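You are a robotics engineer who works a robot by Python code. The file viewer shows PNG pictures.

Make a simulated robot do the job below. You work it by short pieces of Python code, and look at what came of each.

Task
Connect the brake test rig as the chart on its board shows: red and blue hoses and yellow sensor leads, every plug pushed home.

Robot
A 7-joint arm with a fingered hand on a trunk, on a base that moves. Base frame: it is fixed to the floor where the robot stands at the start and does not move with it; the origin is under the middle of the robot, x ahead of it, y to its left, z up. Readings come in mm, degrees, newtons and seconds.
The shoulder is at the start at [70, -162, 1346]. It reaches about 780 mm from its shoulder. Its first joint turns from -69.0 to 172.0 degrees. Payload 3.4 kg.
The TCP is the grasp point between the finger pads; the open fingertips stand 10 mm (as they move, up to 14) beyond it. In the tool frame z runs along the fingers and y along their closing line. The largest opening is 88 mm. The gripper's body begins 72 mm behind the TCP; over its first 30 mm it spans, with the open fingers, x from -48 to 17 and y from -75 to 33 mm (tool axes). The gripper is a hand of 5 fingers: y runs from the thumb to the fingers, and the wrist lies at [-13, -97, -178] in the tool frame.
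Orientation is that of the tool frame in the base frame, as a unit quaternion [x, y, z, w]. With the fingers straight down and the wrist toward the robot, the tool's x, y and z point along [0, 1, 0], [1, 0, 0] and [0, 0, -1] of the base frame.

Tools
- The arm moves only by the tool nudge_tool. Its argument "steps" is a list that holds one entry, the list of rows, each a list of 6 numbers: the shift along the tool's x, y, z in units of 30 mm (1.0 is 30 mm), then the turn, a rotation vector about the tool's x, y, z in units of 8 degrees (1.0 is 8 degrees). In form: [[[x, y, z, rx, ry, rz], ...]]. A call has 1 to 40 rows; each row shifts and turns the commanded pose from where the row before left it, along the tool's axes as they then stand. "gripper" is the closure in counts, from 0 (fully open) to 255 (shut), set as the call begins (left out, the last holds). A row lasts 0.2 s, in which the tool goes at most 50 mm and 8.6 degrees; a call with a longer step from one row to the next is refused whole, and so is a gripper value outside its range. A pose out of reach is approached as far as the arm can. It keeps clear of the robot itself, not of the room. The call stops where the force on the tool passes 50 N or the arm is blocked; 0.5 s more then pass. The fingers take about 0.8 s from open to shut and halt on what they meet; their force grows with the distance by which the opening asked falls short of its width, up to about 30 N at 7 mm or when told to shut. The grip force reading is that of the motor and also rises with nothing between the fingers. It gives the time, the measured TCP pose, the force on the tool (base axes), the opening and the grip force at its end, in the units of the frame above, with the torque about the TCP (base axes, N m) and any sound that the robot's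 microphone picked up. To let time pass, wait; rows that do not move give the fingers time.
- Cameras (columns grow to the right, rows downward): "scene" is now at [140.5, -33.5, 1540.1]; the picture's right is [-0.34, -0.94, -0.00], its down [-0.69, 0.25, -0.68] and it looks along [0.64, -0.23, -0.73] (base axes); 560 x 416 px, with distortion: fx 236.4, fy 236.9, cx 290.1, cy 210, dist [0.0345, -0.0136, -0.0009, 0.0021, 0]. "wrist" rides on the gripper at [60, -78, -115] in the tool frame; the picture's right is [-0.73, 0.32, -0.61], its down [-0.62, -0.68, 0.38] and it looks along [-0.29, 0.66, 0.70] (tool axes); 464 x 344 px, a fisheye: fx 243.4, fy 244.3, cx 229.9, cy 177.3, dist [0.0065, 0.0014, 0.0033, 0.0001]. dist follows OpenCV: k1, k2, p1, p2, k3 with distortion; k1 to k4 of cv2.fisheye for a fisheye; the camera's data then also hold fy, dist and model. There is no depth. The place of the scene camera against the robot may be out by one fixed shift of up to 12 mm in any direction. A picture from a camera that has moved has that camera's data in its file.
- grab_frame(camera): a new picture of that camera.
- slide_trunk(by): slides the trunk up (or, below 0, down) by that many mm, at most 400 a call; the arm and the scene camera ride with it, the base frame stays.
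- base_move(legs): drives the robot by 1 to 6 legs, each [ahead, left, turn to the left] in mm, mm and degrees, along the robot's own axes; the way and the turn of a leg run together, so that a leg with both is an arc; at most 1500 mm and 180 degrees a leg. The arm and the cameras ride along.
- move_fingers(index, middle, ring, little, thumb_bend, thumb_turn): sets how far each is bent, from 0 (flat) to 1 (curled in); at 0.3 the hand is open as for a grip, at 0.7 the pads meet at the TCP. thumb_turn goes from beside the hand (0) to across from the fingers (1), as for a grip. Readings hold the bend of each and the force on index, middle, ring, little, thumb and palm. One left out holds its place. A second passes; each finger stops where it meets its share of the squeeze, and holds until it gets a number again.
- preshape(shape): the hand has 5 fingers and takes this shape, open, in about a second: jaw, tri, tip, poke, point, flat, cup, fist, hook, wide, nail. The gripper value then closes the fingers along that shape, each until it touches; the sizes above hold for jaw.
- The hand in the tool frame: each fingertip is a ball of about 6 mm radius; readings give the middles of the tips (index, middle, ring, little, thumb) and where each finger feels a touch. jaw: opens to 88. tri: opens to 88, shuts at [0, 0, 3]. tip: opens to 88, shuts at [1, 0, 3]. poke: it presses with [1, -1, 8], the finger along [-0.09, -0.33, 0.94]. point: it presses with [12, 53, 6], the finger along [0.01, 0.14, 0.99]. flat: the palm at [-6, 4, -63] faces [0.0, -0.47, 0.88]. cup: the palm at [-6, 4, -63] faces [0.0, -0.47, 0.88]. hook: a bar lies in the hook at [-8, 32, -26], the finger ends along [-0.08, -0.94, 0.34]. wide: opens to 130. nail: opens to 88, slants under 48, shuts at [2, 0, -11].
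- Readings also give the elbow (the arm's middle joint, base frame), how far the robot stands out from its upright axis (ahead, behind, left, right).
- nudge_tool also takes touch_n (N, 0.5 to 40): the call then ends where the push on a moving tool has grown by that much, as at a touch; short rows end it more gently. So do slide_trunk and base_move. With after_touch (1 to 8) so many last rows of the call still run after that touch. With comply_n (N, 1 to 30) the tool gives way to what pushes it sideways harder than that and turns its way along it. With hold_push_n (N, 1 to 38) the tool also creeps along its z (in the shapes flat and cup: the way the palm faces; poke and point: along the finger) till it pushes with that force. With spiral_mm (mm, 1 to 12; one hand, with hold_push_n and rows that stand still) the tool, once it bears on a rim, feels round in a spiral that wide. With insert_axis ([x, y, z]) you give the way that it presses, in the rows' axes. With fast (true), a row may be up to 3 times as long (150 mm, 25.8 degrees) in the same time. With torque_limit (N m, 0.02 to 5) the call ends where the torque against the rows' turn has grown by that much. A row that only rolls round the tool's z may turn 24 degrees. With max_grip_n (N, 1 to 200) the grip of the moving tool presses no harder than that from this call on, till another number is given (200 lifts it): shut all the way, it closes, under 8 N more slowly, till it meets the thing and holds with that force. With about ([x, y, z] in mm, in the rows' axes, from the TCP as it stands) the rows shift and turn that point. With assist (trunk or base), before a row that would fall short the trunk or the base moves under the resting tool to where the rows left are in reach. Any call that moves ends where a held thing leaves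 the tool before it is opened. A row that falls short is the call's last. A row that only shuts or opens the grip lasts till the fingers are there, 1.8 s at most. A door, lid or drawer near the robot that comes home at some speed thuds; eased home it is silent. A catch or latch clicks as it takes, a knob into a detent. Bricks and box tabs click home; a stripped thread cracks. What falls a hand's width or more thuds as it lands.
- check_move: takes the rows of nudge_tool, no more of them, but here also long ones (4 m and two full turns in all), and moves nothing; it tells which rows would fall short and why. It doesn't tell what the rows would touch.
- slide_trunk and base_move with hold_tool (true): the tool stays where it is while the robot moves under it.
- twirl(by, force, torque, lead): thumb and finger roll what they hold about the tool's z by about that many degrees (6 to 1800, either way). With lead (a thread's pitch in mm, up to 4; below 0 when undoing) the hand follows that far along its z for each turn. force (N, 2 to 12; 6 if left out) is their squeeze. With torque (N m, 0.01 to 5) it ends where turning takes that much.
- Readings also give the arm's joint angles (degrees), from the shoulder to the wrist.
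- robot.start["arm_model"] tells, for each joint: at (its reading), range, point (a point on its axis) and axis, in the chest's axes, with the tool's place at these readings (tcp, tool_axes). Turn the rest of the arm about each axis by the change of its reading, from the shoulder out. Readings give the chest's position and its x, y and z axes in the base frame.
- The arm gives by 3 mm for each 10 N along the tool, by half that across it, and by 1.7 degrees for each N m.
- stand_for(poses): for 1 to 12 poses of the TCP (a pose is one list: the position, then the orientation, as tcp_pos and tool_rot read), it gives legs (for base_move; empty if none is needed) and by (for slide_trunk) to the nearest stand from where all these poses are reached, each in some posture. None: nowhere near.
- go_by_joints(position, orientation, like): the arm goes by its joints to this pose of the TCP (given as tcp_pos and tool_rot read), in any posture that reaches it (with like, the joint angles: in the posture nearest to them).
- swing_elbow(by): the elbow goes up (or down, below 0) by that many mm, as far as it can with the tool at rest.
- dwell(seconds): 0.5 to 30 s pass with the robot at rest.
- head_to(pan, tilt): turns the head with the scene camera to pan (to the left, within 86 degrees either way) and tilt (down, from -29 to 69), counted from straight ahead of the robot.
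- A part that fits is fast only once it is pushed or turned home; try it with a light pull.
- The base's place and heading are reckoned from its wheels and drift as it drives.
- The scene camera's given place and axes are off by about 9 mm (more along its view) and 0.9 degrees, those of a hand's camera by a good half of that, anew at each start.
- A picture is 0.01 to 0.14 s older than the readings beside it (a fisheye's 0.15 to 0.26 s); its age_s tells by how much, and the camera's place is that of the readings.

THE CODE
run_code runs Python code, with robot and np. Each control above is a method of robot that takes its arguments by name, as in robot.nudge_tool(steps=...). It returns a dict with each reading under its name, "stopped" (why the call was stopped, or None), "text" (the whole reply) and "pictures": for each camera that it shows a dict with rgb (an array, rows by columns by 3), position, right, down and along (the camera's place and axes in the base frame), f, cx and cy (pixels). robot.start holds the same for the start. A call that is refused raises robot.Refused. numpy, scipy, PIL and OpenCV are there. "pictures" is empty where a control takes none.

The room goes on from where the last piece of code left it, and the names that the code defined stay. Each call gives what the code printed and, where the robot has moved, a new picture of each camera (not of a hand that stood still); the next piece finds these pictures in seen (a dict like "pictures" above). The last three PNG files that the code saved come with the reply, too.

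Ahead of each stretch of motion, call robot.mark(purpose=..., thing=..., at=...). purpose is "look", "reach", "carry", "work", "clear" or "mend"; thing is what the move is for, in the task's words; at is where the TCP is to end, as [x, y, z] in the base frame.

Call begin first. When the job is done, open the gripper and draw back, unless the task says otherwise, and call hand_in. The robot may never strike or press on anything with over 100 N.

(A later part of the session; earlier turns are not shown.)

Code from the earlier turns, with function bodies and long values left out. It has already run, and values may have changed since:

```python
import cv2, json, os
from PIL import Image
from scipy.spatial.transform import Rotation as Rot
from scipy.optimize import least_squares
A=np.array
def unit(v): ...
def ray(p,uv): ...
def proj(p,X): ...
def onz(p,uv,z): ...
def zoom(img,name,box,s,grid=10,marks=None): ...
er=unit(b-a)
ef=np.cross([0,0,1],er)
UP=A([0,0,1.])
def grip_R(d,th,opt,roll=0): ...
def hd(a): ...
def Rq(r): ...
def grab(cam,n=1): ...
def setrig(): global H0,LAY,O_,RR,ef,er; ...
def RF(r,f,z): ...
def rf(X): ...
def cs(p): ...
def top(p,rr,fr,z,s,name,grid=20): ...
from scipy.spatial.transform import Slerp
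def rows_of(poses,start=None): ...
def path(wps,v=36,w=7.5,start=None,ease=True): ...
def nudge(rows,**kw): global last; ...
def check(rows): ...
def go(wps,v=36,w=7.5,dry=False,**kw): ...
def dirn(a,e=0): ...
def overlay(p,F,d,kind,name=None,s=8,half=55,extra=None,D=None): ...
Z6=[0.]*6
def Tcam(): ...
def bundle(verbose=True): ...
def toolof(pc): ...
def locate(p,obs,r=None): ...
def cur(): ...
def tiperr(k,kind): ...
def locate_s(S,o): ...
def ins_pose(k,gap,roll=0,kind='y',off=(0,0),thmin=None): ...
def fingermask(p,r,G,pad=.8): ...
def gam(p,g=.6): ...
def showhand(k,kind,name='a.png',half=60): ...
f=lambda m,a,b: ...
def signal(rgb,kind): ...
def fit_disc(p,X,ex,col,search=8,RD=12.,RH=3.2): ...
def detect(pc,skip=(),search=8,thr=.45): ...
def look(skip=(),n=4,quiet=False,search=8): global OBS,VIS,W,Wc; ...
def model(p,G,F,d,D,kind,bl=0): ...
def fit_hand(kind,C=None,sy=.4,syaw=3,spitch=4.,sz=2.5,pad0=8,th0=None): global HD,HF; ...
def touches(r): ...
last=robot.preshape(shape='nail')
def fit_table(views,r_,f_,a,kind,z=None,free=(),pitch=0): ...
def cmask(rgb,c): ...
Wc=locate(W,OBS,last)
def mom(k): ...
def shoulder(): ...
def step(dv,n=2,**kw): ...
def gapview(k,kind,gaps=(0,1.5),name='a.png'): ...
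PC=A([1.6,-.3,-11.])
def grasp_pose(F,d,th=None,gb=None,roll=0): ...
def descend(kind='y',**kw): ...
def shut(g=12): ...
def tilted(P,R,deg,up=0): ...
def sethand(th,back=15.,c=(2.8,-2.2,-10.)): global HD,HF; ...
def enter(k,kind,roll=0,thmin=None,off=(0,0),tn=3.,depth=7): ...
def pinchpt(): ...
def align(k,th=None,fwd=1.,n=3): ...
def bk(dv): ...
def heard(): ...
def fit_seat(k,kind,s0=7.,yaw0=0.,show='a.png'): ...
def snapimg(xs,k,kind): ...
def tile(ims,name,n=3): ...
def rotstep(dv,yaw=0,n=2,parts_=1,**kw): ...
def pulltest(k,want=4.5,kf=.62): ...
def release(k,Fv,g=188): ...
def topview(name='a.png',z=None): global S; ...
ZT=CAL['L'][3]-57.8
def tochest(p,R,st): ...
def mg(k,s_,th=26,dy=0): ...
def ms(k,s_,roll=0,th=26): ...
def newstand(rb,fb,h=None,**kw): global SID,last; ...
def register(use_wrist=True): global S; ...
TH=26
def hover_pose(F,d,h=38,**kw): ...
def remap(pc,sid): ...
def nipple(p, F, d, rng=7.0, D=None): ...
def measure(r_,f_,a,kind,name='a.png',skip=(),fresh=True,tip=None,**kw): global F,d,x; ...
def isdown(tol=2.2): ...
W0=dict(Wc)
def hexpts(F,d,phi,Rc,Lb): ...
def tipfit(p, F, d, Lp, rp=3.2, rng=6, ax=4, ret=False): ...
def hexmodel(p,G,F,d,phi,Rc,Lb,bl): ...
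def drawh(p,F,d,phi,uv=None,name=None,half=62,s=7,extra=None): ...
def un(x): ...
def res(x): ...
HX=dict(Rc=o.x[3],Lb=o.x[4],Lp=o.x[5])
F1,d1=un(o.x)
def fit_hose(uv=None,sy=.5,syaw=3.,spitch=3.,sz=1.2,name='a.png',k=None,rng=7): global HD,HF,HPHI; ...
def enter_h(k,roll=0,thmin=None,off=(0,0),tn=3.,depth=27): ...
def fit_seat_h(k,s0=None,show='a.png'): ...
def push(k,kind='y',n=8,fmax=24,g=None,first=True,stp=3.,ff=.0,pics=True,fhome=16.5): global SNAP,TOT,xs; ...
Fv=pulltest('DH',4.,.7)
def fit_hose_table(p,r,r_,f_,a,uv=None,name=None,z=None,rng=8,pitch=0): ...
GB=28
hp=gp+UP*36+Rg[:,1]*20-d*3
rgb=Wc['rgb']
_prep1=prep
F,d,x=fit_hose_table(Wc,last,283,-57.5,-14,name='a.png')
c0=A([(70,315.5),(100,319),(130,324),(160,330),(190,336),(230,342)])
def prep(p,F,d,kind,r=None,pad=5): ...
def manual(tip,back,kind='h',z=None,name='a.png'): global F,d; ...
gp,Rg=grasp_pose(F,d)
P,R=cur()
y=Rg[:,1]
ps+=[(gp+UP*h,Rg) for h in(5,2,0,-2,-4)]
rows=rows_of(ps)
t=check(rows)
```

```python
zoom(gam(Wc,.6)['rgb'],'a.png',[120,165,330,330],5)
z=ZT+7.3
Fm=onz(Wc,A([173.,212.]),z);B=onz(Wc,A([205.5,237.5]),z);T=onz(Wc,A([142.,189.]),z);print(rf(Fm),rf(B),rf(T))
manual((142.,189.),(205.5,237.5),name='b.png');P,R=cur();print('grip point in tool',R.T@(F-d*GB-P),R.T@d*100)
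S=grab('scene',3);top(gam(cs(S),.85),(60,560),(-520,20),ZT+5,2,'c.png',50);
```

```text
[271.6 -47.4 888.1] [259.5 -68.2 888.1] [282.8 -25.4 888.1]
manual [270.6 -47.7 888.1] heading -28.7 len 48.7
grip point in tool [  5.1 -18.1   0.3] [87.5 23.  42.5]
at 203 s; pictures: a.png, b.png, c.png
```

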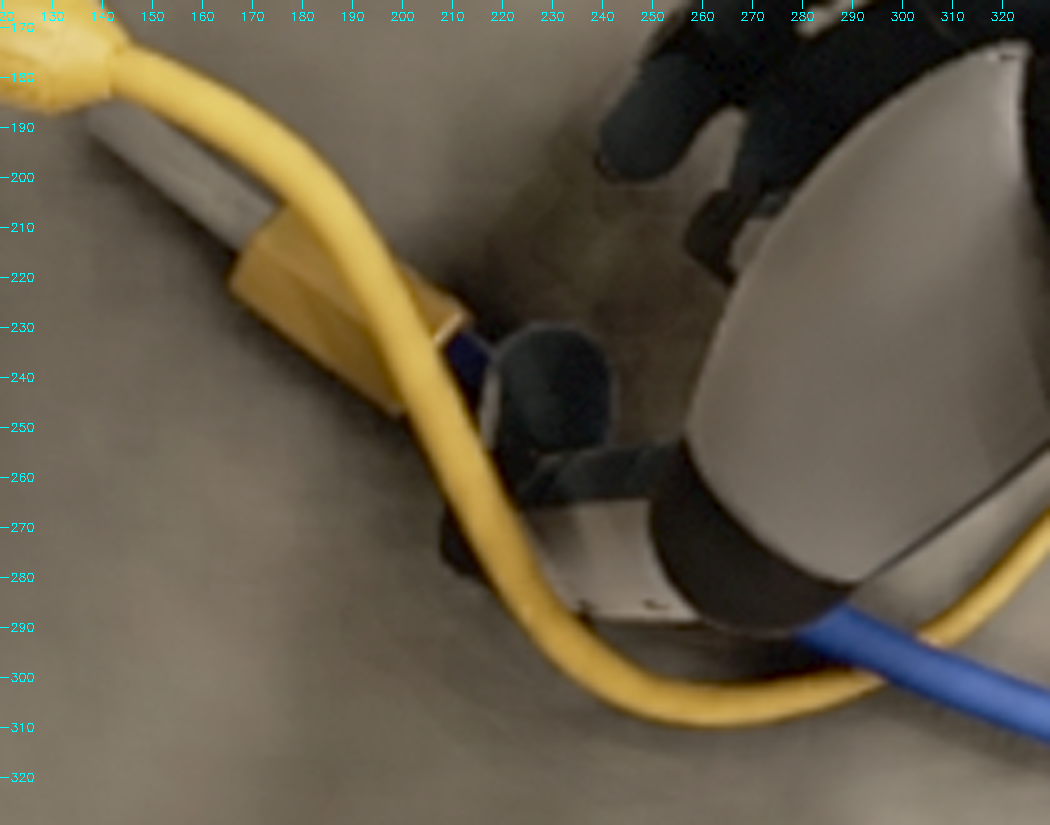

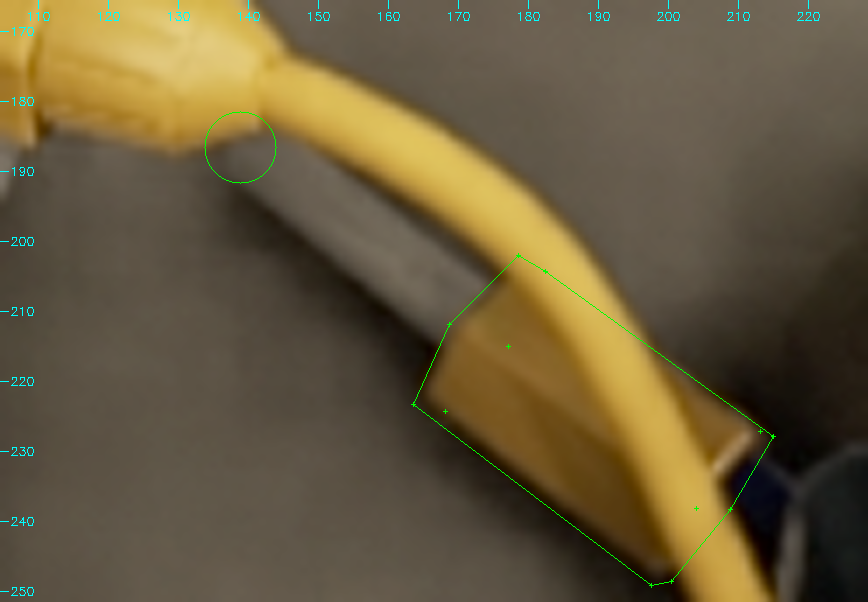

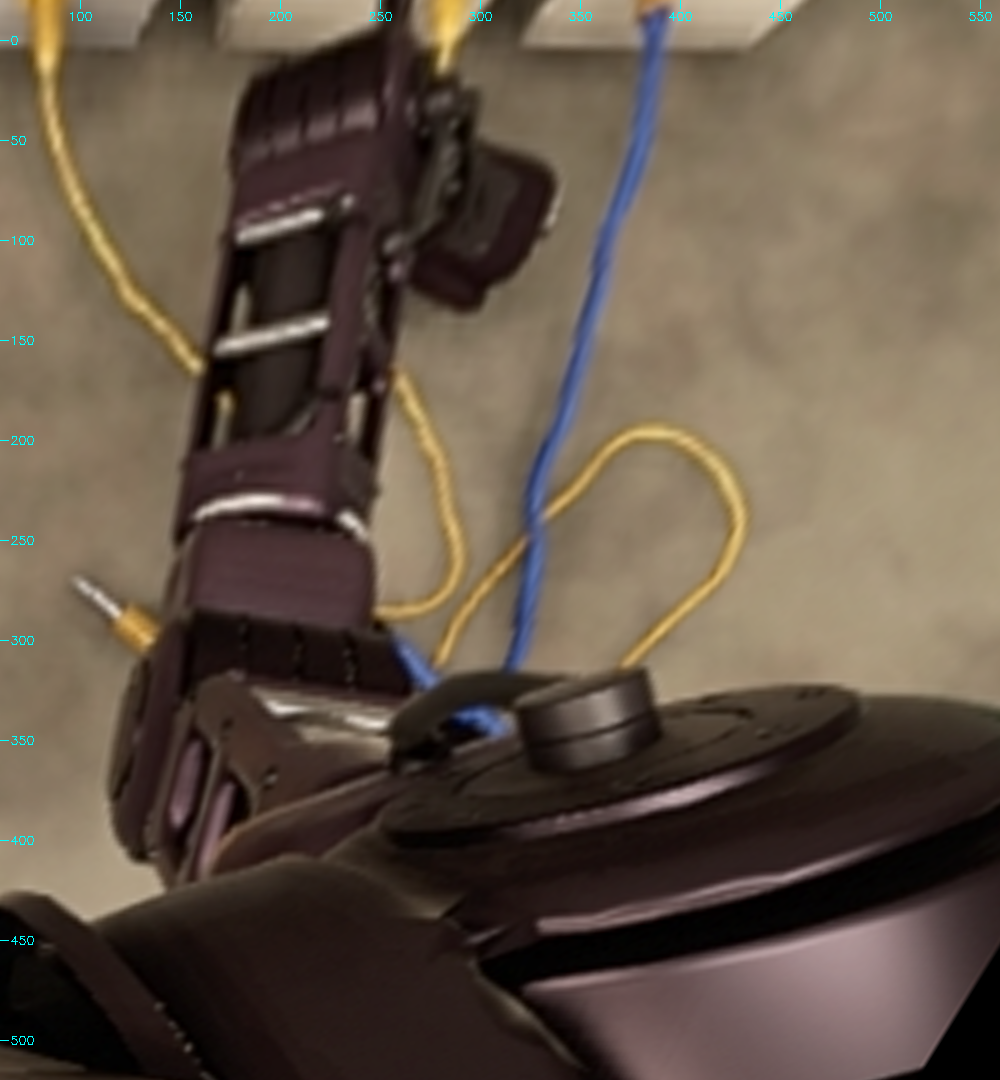

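```python
gp,Rg=grasp_pose(F-d*28+hd(-22)*28,hd(-22));P,R=cur();y=Rg[:,1]
robot.mark(purpose='mend',thing='other plug of the blue hose on D H',at=gp.tolist())
ps=[(P+UP*4.5,R)]+path([(gp+UP*14.5,Rg)],v=8,w=4,ease=False,start=(P+UP*4.5,R))
nudge(rows_of(ps)+[Z6],gripper=198);look(quiet=True);drawh(Wc,F,d,0,None,'a.png',half=90,s=5);P,R=cur();print('grip point in tool',R.T@(F-d*GB-P),R.T@d*100)
```

```text
t 204.3 tcp [259.8 -69.3 891.9] F [ 0.9 -0.1  1.1] w 22.8 ff [0.0, 0.0, 0.1, 0.1, 0.0, 0.0] tips [1.8, 16.0, -11.4] [1.7, -20.3, -9.3] q [14, 12, 30, 64, -41, -71, 120] el [  80. -368. 1111.] zc 1392.4 | None ["joints allow a turn about the tool's z of: [120.0, -360.0]"]
grip point in tool [-5.4 -0.4  1.7] [89.2 11.3 43.8]
at 204 s; pictures: scene, wrist, a.png
```

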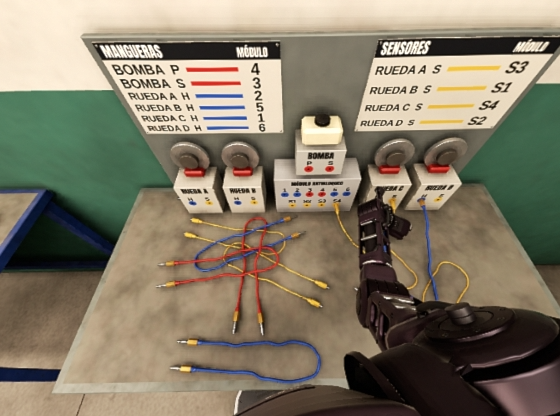

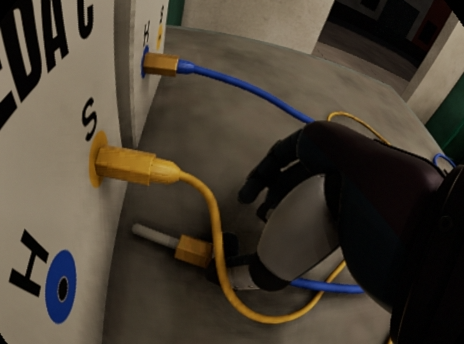

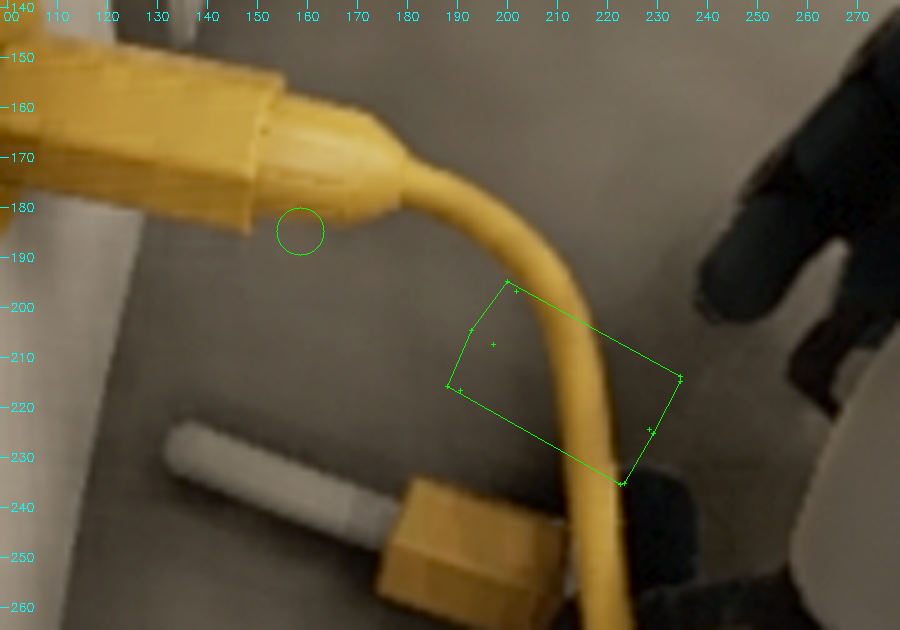

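```python
zoom(gam(Wc,.6)['rgb'],'a.png',[120,195,380,340],5)
Fo,do=F,d
manual((136.,227.5),(211.,256.),name='b.png');P,R=cur();print('grip point in tool',R.T@(F-d*GB-P),R.T@d*100,'boot',rf(F-d*GB),'before',rf(Fo-do*GB))
print('thumb',rf(P+R@A(last['fingertips'][4])),'cam',rf(Wc['position']))
for uv in[(290,282),(320,286),(360,288),(322,287)]: print(uv,rf(onz(Wc,A(uv,float),ZT+4)))
for uv in[(250,312),(275,320),(300,312),(318,295),(335,273),(345,262)]: print('lead',uv,rf(onz(Wc,A(uv,float),ZT+2)))
print(last['text'])
```

```text
manual [245.2 -35.3 888.1] heading -17.3 len 46.2
grip point in tool [ -3.9 -23.1   2.6] [89.4 -8.5 44.1] boot [236.9 -62.  888.1] before [257.2 -72.3 888.1]
thumb [239.4 -63.4 901.2] cam [ 190.   -36.8 1017.7]
(290, 282) [ 223.1 -105.7  884.8]
(320, 286) [ 218.9 -126.7  884.8]
(360, 288) [ 213.6 -160.   884.8]
(322, 287) [ 218.1 -128.1  884.8]
lead (250, 312) [206.7 -79.6 882.8]
lead (275, 320) [200.9 -94.1 882.8]
lead (300, 312) [ 204.1 -110.7  882.8]
lead (318, 295) [ 213.5 -125.3  882.8]
lead (335, 273) [ 227.3 -142.4  882.8]
lead (345, 262) [ 234.7 -153.6  882.8]
time_s: 204.3
tcp_pos: [725.8, -500.9, 891.9]
tool_rot: [0.903, -0.365, 0.21, 0.081]
ft_force: [-0.4, -0.8, 1.1]
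wrist_torque: [0.01, -0.03, 0.0]
width: 22.8
grasp_force: 0.0
shape: nail
bend: [0.71, 0.93, 0.95, 0.96, 0.5, 1.0]
finger forces: [0.0, 0.0, 0.1, 0.1, 0.0, 0.0]
fingertips: [[1.8, 16.0, -11.4], [-7.8, -3.9, -38.8], [-21.2, -6.3, -46.9], [-31.0, -7.5, -52.3], [1.7, -20.3, -9.3]]
joint angles: [14.5, 12.4, 29.7, 63.8, -40.6, -71.1, 120.5]
elbow: [514.2, -223.7, 1110.6]
joints allow a turn about the tool's z of: [120.0, -360.0]
trunk travel left (down, up): [-878.0, 62.0]
robot x, y, heading: [348.7, 17.8, -0.7]
stands out: [463.0, 261.0, 261.0, 546.0]
chest position: [346.4, 14.1, 1392.4]
chest axes: [[0.9999, -0.01, -0.0001], [0.01, 0.9999, 0.002], [0.0001, -0.002, 1.0]]
head pan, tilt: [-21.9, 55.0]
at 204 s; pictures: a.png, b.png
```

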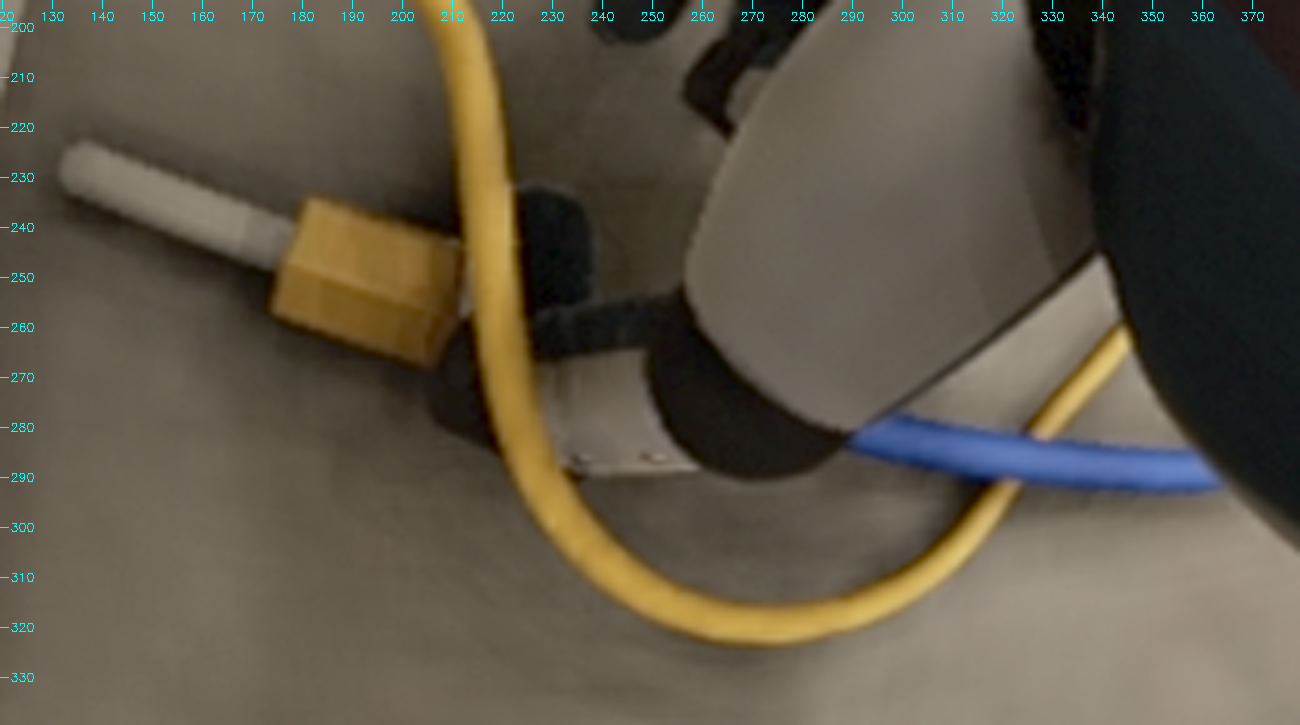

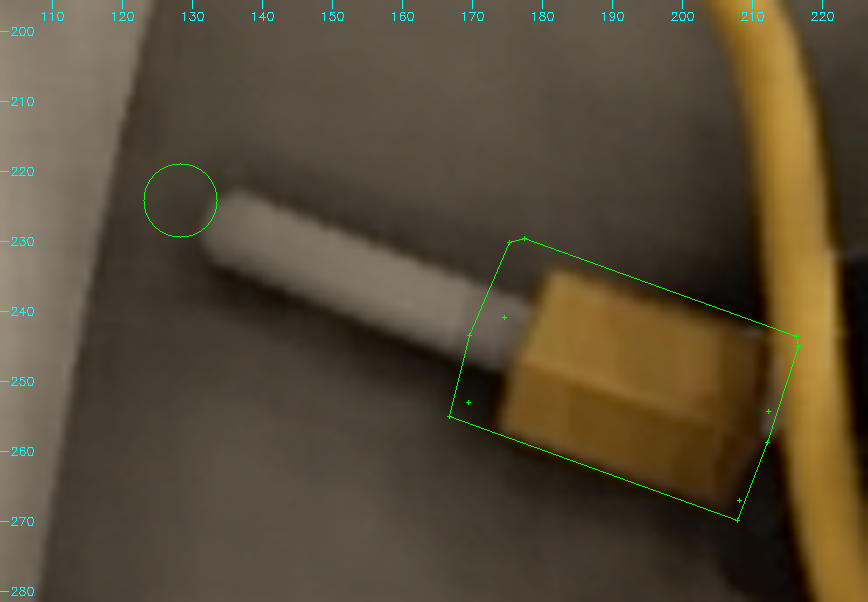

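```python
def manual2(tip,front,kind='h',z=None,name='a.png'):
    global F,d
    z=z or ZT+(7.3 if kind=='h' else 6.);T,F=onz(Wc,A(tip,float),z),onz(Wc,A(front,float),z);d=unit(T-F)
    print('manual',rf(F),'heading %.1f'%np.degrees(np.arctan2(-(d@er),d@ef)),'len %.1f'%np.linalg.norm(T-F))
    if name: drawh(Wc,F,d,0,None,name) if kind=='h' else overlay(gam(Wc,.7),F,d,kind,name)
manual2((136.,227.5),(179.,245.),name=None)
gp,Rg=grasp_pose(F,d);P,R=cur();y=Rg[:,1];print(rf(gp))
robot.mark(purpose='mend',thing='other plug of the blue hose on D H',at=gp.tolist())
ps=[(P+UP*4-d*1.5,R),(P+UP*8-d*3,R)];ps+=path([(gp+UP*22-y*1-d*1,Rg)],v=9,w=4,ease=False,start=ps[-1])
nudge(rows_of(ps)+[Z6],gripper=178);look(quiet=True);drawh(Wc,F,d,0,None,'a.png',half=90,s=5);P,R=cur();print('grip point in tool',R.T@(F-d*GB-P),R.T@d*100)
```

```text
manual [243.7 -39.3 888.1] heading -17.8 len 27.2
[236.5 -62.8 877.5]
t 205.8 tcp [235.9 -64.6 898.3] F [ 0.9 -0.5  0.1] w 27.0 ff [0.0, 0.0, 0.0, 0.0, 0.0, 0.0] tips [1.5, 18.9, -9.6] [1.8, -20.3, -11.0] q [14, 10, 28, 68, -41, -72, 117] el [  74. -374. 1106.] zc 1392.4 | None ["joints allow a turn about the tool's z of: [150.0, -360.0]"]
grip point in tool [-6.6 -1.2  8.9] [90.  -0.8 43.6]
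at 206 s; pictures: scene, wrist, a.png
```

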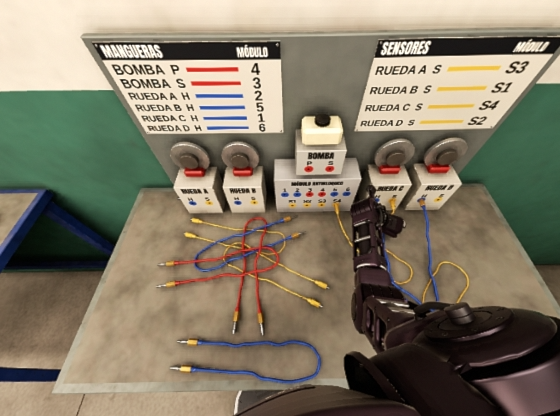

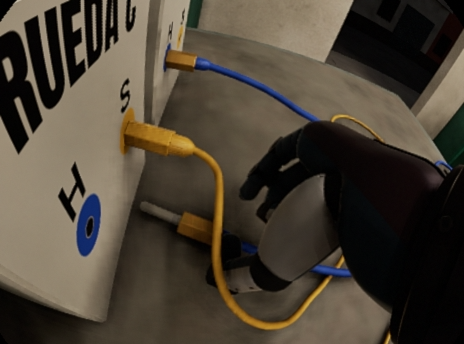

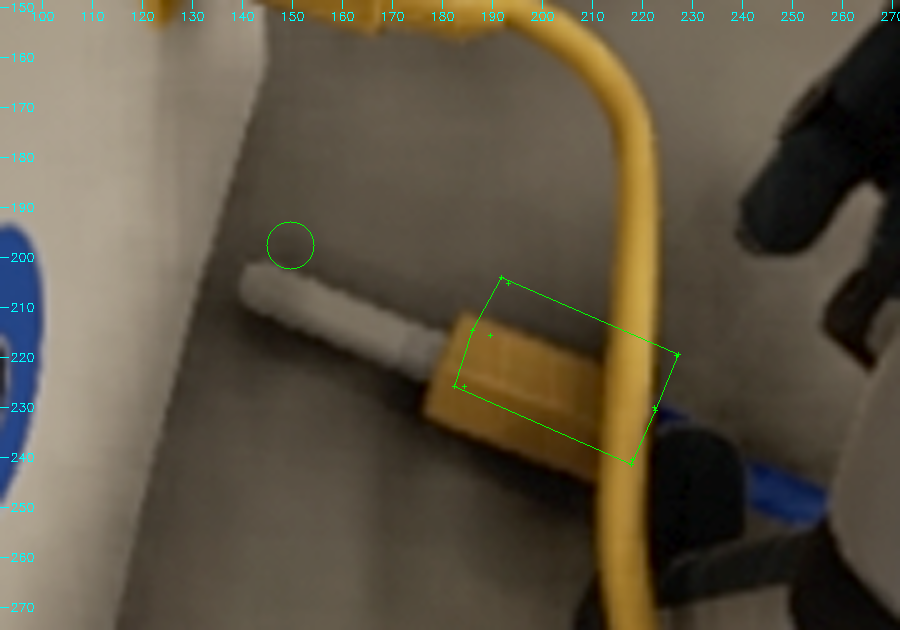

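```python
manual2((144.,205.5),(181.5,221.5),name='a.png')
robot.mark(purpose='reach',thing='other plug of the blue hose on D H',at=grasp_pose(F,d)[0].tolist())
gp,Rg=grasp_pose(F,d);ps=[(gp+UP*19,Rg)]+[(gp+UP*h,Rg) for h in(14,9,5,2,0,-2,-4)];nudge(rows_of(ps),touch_n=3.5)
print(isdown());drawh(Wc,F,d,0,None,'b.png',half=90,s=5);
```

```text
manual [238.5 -35.8 888.1] heading -15.5 len 26.6
t 208.2 tcp [230.3 -59.2 875.4] F [0.2 0.1 0.2] w 18.6 ff [1.4, 0.0, 0.1, 0.0, 1.2, 0.0] tips [2.7, 10.4, -12.4] [2.3, -12.3, -14.2] q [15, 11, 27, 61, -42, -67, 120] el [  76. -368. 1106.] zc 1392.4 | stopped in row 8: the force on the tool changed by as much as was asked; the commanded pose now lies on the row's line, as far along as the tool got ['touch: [[5.2, 5.8, -8.9], -, -, -, [6.0, -8.5, -9.2]]', "joints allow a turn about the tool's z of: [100.0, -360.0]", "stopped in row 8: the force on the tool changed by as much as was asked; the commanded pose now lies on the row's line, as far along as the tool got"]
tips over bench 5.7 grip point in tool [  1.1   1.9 -13. ]
True
at 208 s; pictures: scene, wrist, a.png, b.png
```

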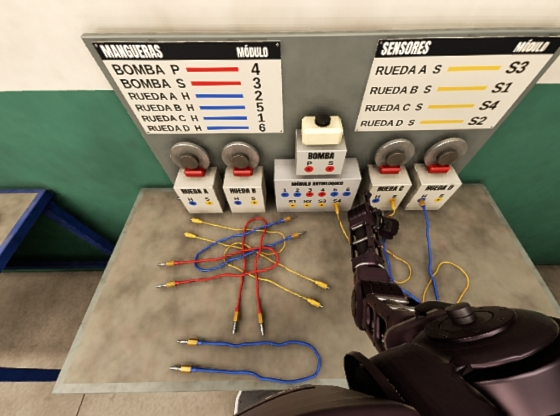

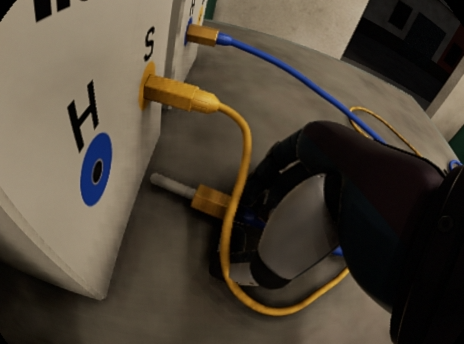

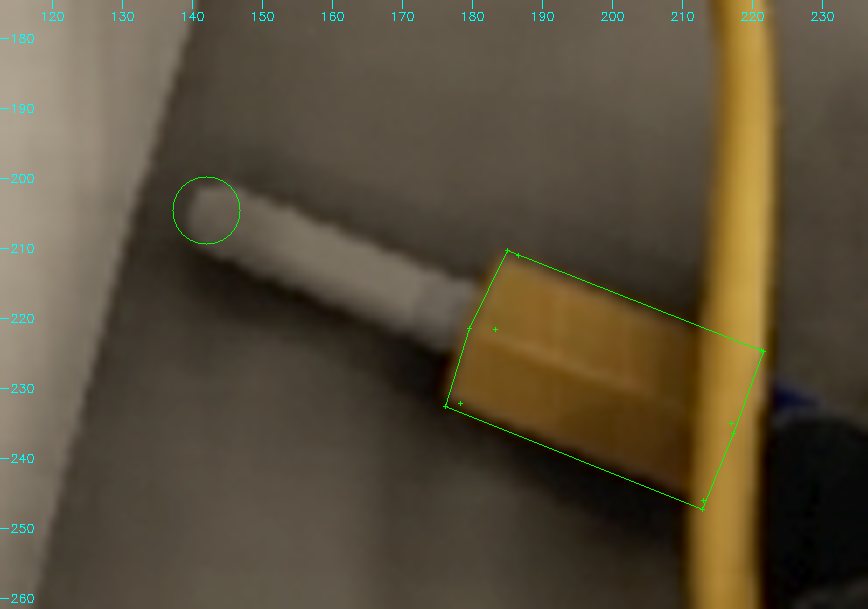

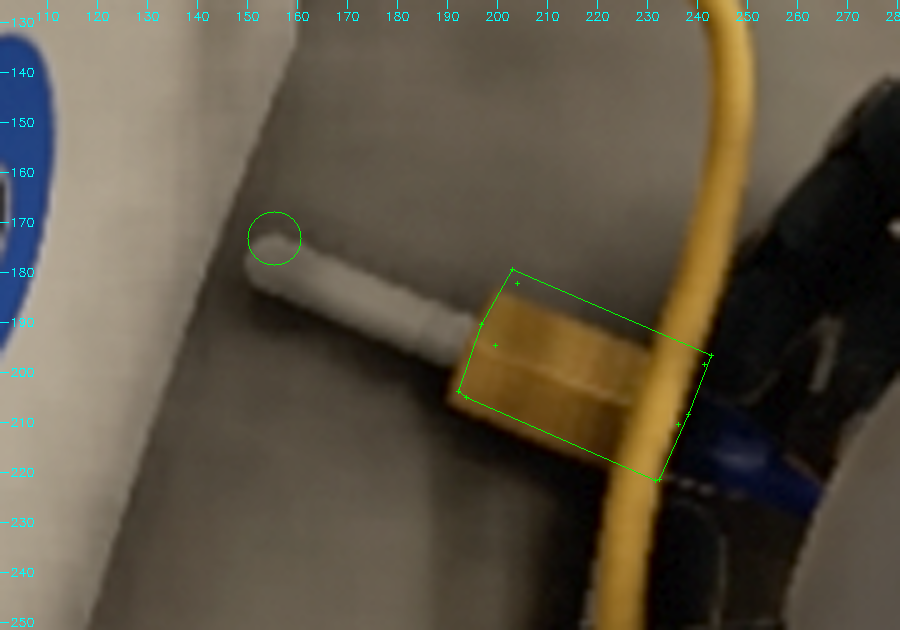

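```python
manual2((155.,178.),(196.,195.5),name=None);P,R=cur();print('grip point in tool',R.T@(F-d*GB-P))
Rr=Rq(last);nudge([bk(-d*2.5)]+[Z6]*4,gripper=255,max_grip_n=16,hold_push_n=3,insert_axis=(Rr.T@-UP).tolist())
look(quiet=True);drawh(Wc,F,d,0,None,'a.png',half=90,s=5);P,R=cur();print('grip point in tool',R.T@(F-d*GB-P))
```

```text
manual [236.2 -34.8 888.1] heading -13.9 len 26.2
grip point in tool [  1.4   0.2 -12.9]
t 209.7 tcp [230.  -60.8 875.8] F [-0.7  0.8  3.8] w 7.1 ff [12.7, 0.0, 0.1, 0.0, 16.3, 0.0] tips [3.1, 7.0, -11.5] [2.4, -10.5, -12.9] q [14, 11, 27, 62, -42, -66, 120] el [  74. -369. 1107.] zc 1391.1 | None ['mean force: [0.16, 0.62, 3.23]', 'touch: [[3.4, 4.4, -10.6], -, -, -, [2.2, -6.7, -9.8]]', "joints allow a turn about the tool's z of: [100.0, -360.0]"]
grip point in tool [  4.5   0.4 -11.7]
at 210 s; pictures: scene, wrist, a.png
```

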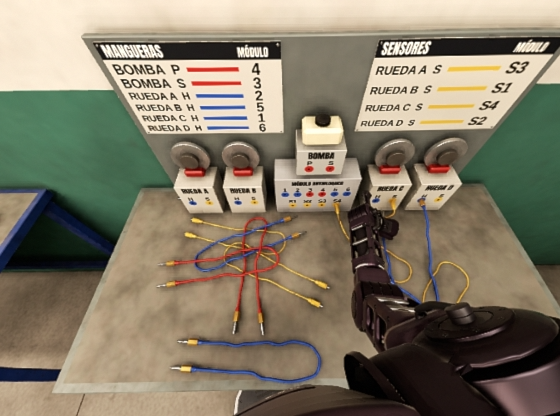

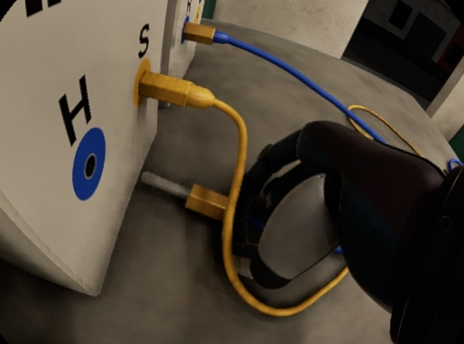

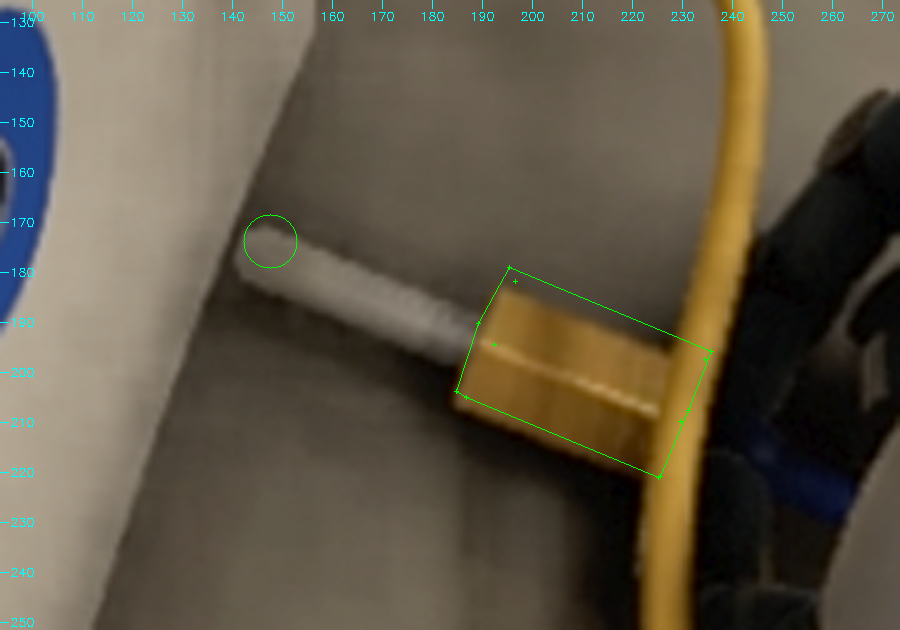

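```python
HF0,HD0=A([29.4,-2.2,-.4]),unit(A([.906,0,.423]));HF,HD=HF0.copy(),HD0.copy()
def holdpose(r_,f_,z,a,roll=0,th=None):   # pose with the pinch at (r,f,z)
    Rg=grip_R(hd(a),th or TH,'A',roll);return RF(r_,f_,z)-Rg@PC,Rg
P,R=cur();pt,Rt=ins_pose('6',15,40,'h')
robot.mark(purpose='carry',thing='blue hose plug to module socket 6',at=pt.tolist())
ps=[(P+UP*h,R) for h in(1,2.2,4)]
ps+=path([holdpose(250,-90,897,-12),holdpose(280,-112,905,-6),holdpose(288,-116,935,-3)],v=18,w=4,start=ps[-1],ease=False)
rows=rows_of(ps);t=check(rows);print(len(rows),t[:30])
if t.startswith('every'): nudge(rows)
```

```text
9 every row is in reach
fingerti
t 212.1 tcp [ 290.6 -114.4  921.8] F [ 0.4  0.7 -0.6] w 3.9 ff [6.3, 0.0, 0.0, 0.1, 5.9, 0.0] tips [3.0, 7.5, -9.9] [1.7, -10.2, -12.2] q [-5, 14, 33, 88, -22, -66, 98] el [ 128. -455. 1097.] zc 1392.6 | None ['touch: [[3.5, 4.1, -8.8], -, -, -, [2.6, -6.0, -10.0]]', "joints allow a turn about the tool's z of: [160.0, -360.0]"]
at 212 s; pictures: scene, wrist
```

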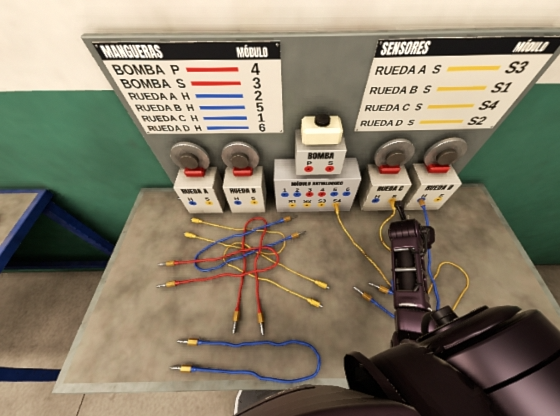

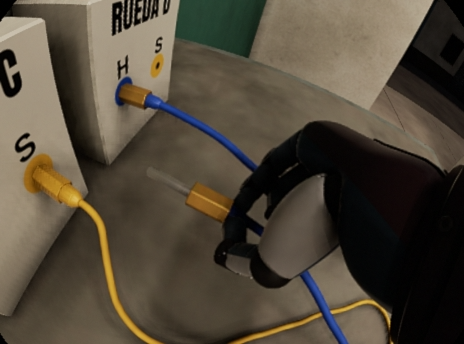

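```python
look(quiet=True);fit_hose(name=None)
pt,Rt=ins_pose('6',15,36,'h')
go([holdpose(262,-112,975,0,8),holdpose(170,-95,985,0,26),(pt,Rt)],v=30,w=6);nudge([Z6]) if 0 else None
look();fit_hose(k='6');tiperr('6','h')
```

```text
in hand F [28.8  0.8  2.2] pitch 26.1(+-0.7) yaw 3.5(+-0.5) pinch [  2.2  -1.  -10.8] fingers [  2.4  -0.8 -11.1] back 29.6 tip [56.9  2.7 15.9] bl -0.34 phi 6 uv [150.9 172. ]
t 215.7 tcp [ 93.1 -71.9 970.3] F [-0.6  0.2 -0.7] w 3.1 ff [7.5, 0.0, 0.0, 0.1, 7.5, 0.0] tips [3.0, 7.5, -9.9] [0.9, -10.0, -10.5] q [0, 51, -16, 101, 31, -70, 147] el [ 255. -375. 1193.] zc 1392.7 | None ['touch: [[3.1, 4.0, -8.8], -, -, -, [2.1, -6.0, -9.2]]', "joints allow a turn about the tool's z of: [60.0, -360.0]"]
vis [ 93.4 -70.6 969.6] cam [ 103.8  -71.8 1116.1] {'CH': [-0.0, 0.1], '3': [-0.0, 0.1], '4': [-0.0, -0.0], '5': [0.0, -0.1], '6': [0.0, -0.0], 'S2': [0.0, 0.1], 'S3': [0.1, -0.1]} []
in hand F [26.6 -0.2  5.7] pitch 25.9(+-1.1) yaw 6.1(+-0.7) pinch [ 0.6 -3.3 -6.9] fingers [  1.9  -0.8 -10.2] back 29.0 tip [54.6  3.2 19.3] bl 0.84 phi -14 uv [152.3 176.1]
tip-socket [-1.67, -13.34, -2.77] yaw -2.6 pitch -1.4
at 216 s; pictures: scene, wrist, a.png
```

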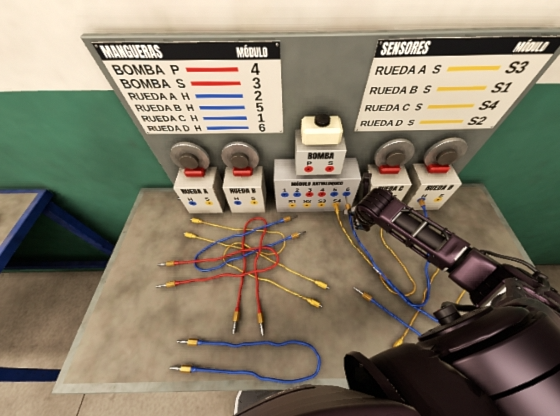

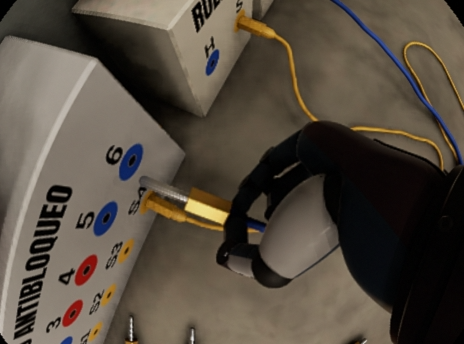

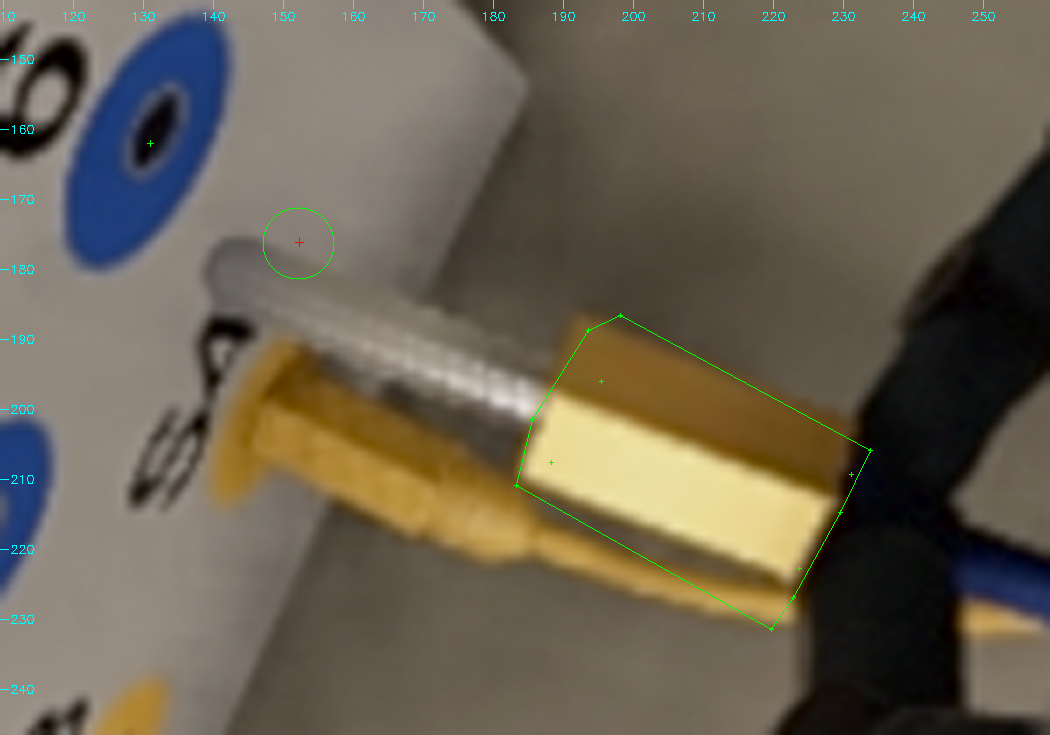

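```python
print('offsets in the calibration picture',proj(W0,F1)-A([189.5,195.2]),proj(W0,F1-d1*23.3)-A([229.5,212]))
OF,OB=proj(W0,F1)-A([189.5,195.2]),proj(W0,F1-d1*23.3)-A([229.5,212])
def fit_pts(tip,front,back=None,k=None,ref=None,sang=2.,name='a.png'):
    global HF,HD
    P,R=cur();f0,d0_=ref or (HF0,HD0);t0=np.degrees(np.arctan2(d0_[2],d0_[0]));y0=np.degrees(np.arcsin(d0_[1]))
    def un(x):
        t,y=np.radians(x[3]),np.radians(x[4]);return x[:3],A([np.cos(t)*np.cos(y),np.sin(y),np.sin(t)*np.cos(y)])
    ti,tt=A(last['fingertips'][0]),A(last['fingertips'][4]);C=((ti+tt)/2+[0,.3,-.5]+A([2.6,-1.8,-12.]))/2;u0=unit(np.cross([0,1,0],d0_))
    uv,sc,_=(A(tip,float),0,0)
    def res(x):
        f_,d_=un(x);c=f_+d_*((C-f_)@d_);pr=lambda v:proj(Wc,P+R@v)
        return np.r_[(pr(f_+d_*(HX['Lp']-3.2))-uv)/.3,(pr(f_)-OF-front)/.5,(pr(f_-d_*23.3)-OB-back)/.6 if back is not None else [],(c[1]-C[1])/.7,((c-C)@u0)/1.,(x[4]-y0)/(sang*1.5),(x[3]-t0)/sang]
    o=least_squares(res,np.r_[f0,t0,y0]);x=o.x;HF,HD=un(x);c=HF+HD*((C-HF)@HD);cov=np.linalg.inv(o.jac.T@o.jac)
    print('in hand F',HF,'pitch %.1f(+-%.1f) yaw %.1f(+-%.1f)'%(x[3],cov[3,3]**.5,x[4],cov[4,4]**.5),'pinch',c,'fingers',C,'back %.1f'%((HF-c)@HD),'tip',HF+HD*HX['Lp'],'res',o.fun.round(1))
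    if name: drawh(Wc,P+R@HF,R@HD,0,uv,name,half=75 if k else 62,extra=[proj(Wc,RF(*LAY[k]))] if k else None)
HPHI=0
fit_pts((144.0,180.7),(188.2,198),(227,213),'6');tiperr('6','h')
P,R=cur();print(tipfit(Wc,P+R@HF,R@HD,HX['Lp'],rng=1.5,ax=1.5))
S=grab('scene',4);c=proj(cs(S),RF(*LAY['6']));zoom(gam(S,.8)['rgb'],'b.png',[c[0]-30,c[1]-20,c[0]+30,c[1]+30],14,marks=[c,proj(cs(S),P+R@HF),proj(cs(S),P+R@(HF+HD*31))]);
```

```text
offsets in the calibration picture [0.6 0.8] [-0.5 -0.2]
in hand F [28.9 -3.5  2.2] pitch 25.8(+-0.9) yaw -3.7(+-0.7) pinch [  2.   -1.5 -10.8] fingers [  2.3  -1.4 -11.3] back 29.9 tip [57.  -5.4 15.8] res [ 0.2  0.1 -1.  -0.8  0.9  0.5 -0.2 -0.6 -1.2  0.4]
tip-socket [-6.18, -13.21, 5.69] yaw 5.4 pitch 4.4
(array([143.7, 181.1]), np.float64(1.570608681481713), np.float64(5.516081061947636))
at 216 s; pictures: a.png, b.png
```

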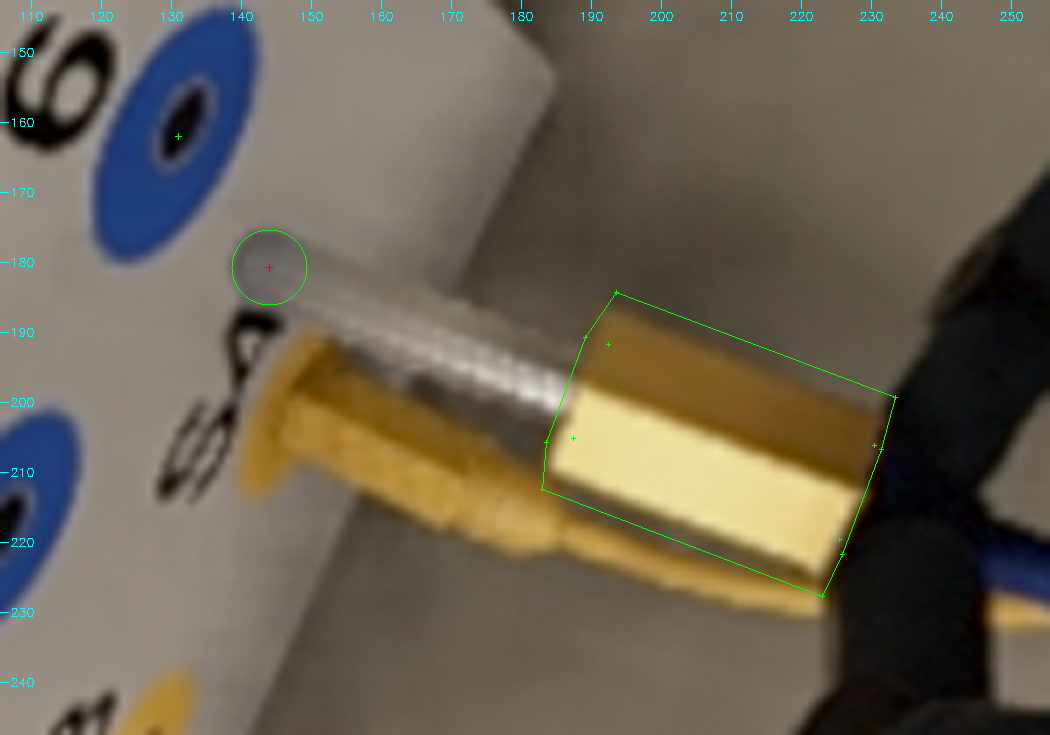

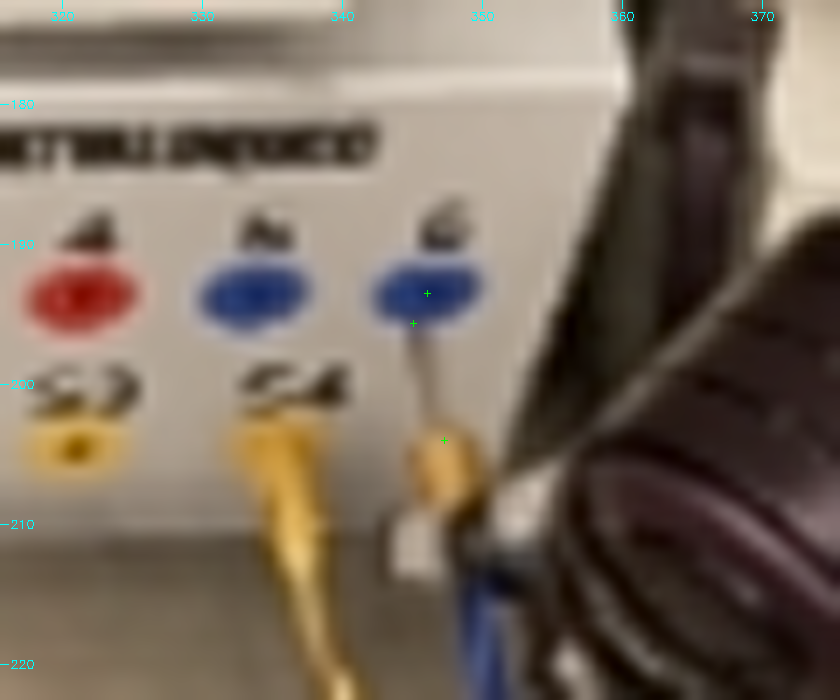

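```python
def near(k,kind,roll,gap=5,**kw):
    pt,Rt=ins_pose(k,gap,roll,kind,**kw);robot.mark(purpose='carry',thing='plug to '+k,at=pt.tolist());go([(pt,Rt)],v=5,w=2.5)
def retip(k,rng=4,name='a.png'):
    # turn the in-hand model about the pinch, across the view, so that its tip lies on the seen tip
    global HF,HD
    P,R=cur();uv,sc,_=tipfit(Wc,P+R@HF,R@HD,HX['Lp'],rng=rng,ax=2.5);c=pinchpt();T=HF+HD*(HX['Lp']-3.2)
    o=R.T@(Wc['position']-P);v=R.T@ray(Wc,uv);T2=o+v*((T-o)@v);HD=unit(T2-c);HF=T2-HD*(HX['Lp']-3.2);print('tip uv',uv,round(sc,2),'moved',T2-T)
    if name: drawh(Wc,P+R@HF,R@HD,HPHI,uv,name,half=75,extra=[proj(Wc,RF(*LAY[k]))])
near('6','h',36);look();retip('6');tiperr('6','h')
```

```text
t 216.8 tcp [ 93.1 -64.5 966.9] F [-0.2 -0.6 -0.4] w 3.1 ff [7.6, 0.0, 0.0, 0.0, 7.4, 0.1] tips [3.0, 7.5, -9.9] [0.9, -10.0, -10.5] q [4, 49, -17, 98, 33, -76, 148] el [ 243. -366. 1186.] zc 1392.2 | None ['touch: [[2.6, 3.9, -8.9], -, -, -, [1.9, -6.2, -9.2]]', "joints allow a turn about the tool's z of: [50.0, -100.0]"]
vis [ 94.1 -63.8 969. ] cam [ 106.1  -55.1 1115.2] {'CH': [0.1, 0.0], '3': [0.1, -0.2], '4': [-0.1, 0.1], '5': [-0.1, -0.0], '6': [-0.0, 0.1]} []
tip uv [142.2 180.3] 1.7 moved [ 1.  -0.4  0.3]
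tip-socket [-1.12, -4.62, 1.25] yaw 1.1 pitch 0.6
at 217 s; pictures: scene, wrist, a.png
```

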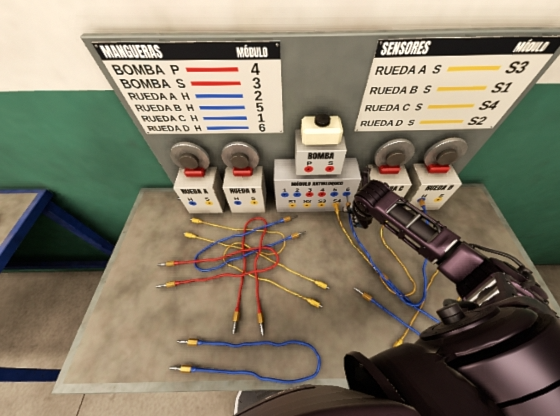

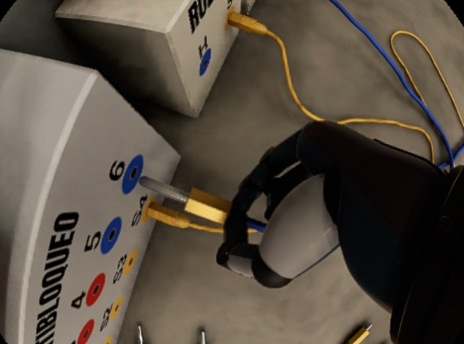

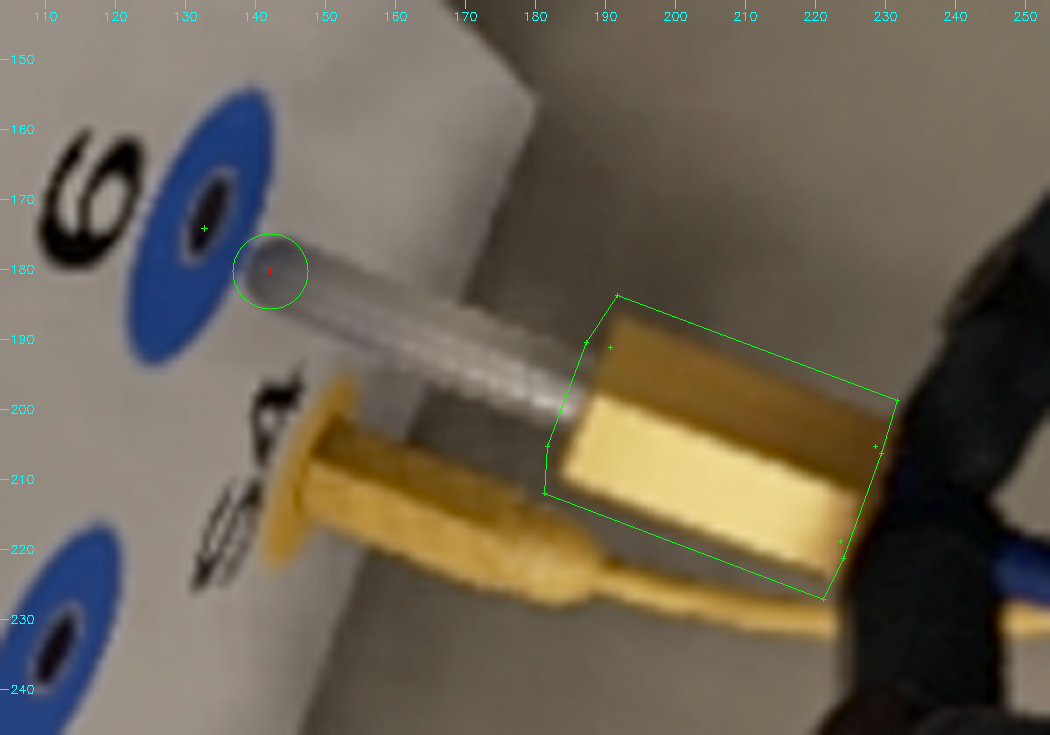

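```python
enter_h('6',38,tn=4.);mom('6');look();tiperr('6','h');P,R=cur();drawh(Wc,P+R@HF,R@HD,HPHI,None,'a.png',half=75,extra=[proj(Wc,RF(*LAY['6']))]);
```

```text
t 219.8 tcp [ 94.  -47.8 968. ] F [ 0.1 -2.   1.1] w 2.6 ff [12.6, 0.0, 0.0, 0.1, 12.2, 0.0] tips [3.0, 7.5, -9.9] [0.5, -9.1, -11.4] q [8, 48, -17, 93, 35, -75, 146] el [ 234. -356. 1184.] zc 1390.9 | stopped in row 13: the force on the tool changed by as much as was asked; the commanded pose now lies on the row's line, as far along as the tool got ['touch: [[2.5, 3.9, -8.9], -, -, -, [2.2, -5.8, -8.2]]', "joints allow a turn about the tool's z of: [60.0, -200.0]", "stopped in row 13: the force on the tool changed by as much as was asked; the commanded pose now lies on the row's line, as far along as the tool got"]
F [ 0.1 -2.   1.1] M about hole [-55.8 -10.8  46.8]
vis [ 94.3 -47.5 968.5] cam [ 110.2  -37.5 1114.3] {'CH': [-0.0, 0.0], '4': [0.0, -0.0], '5': [-0.0, 0.0]} []
tip-socket [1.26, 11.66, -0.05] yaw -0.8 pitch -0.1
at 220 s; pictures: scene, wrist, a.png
```

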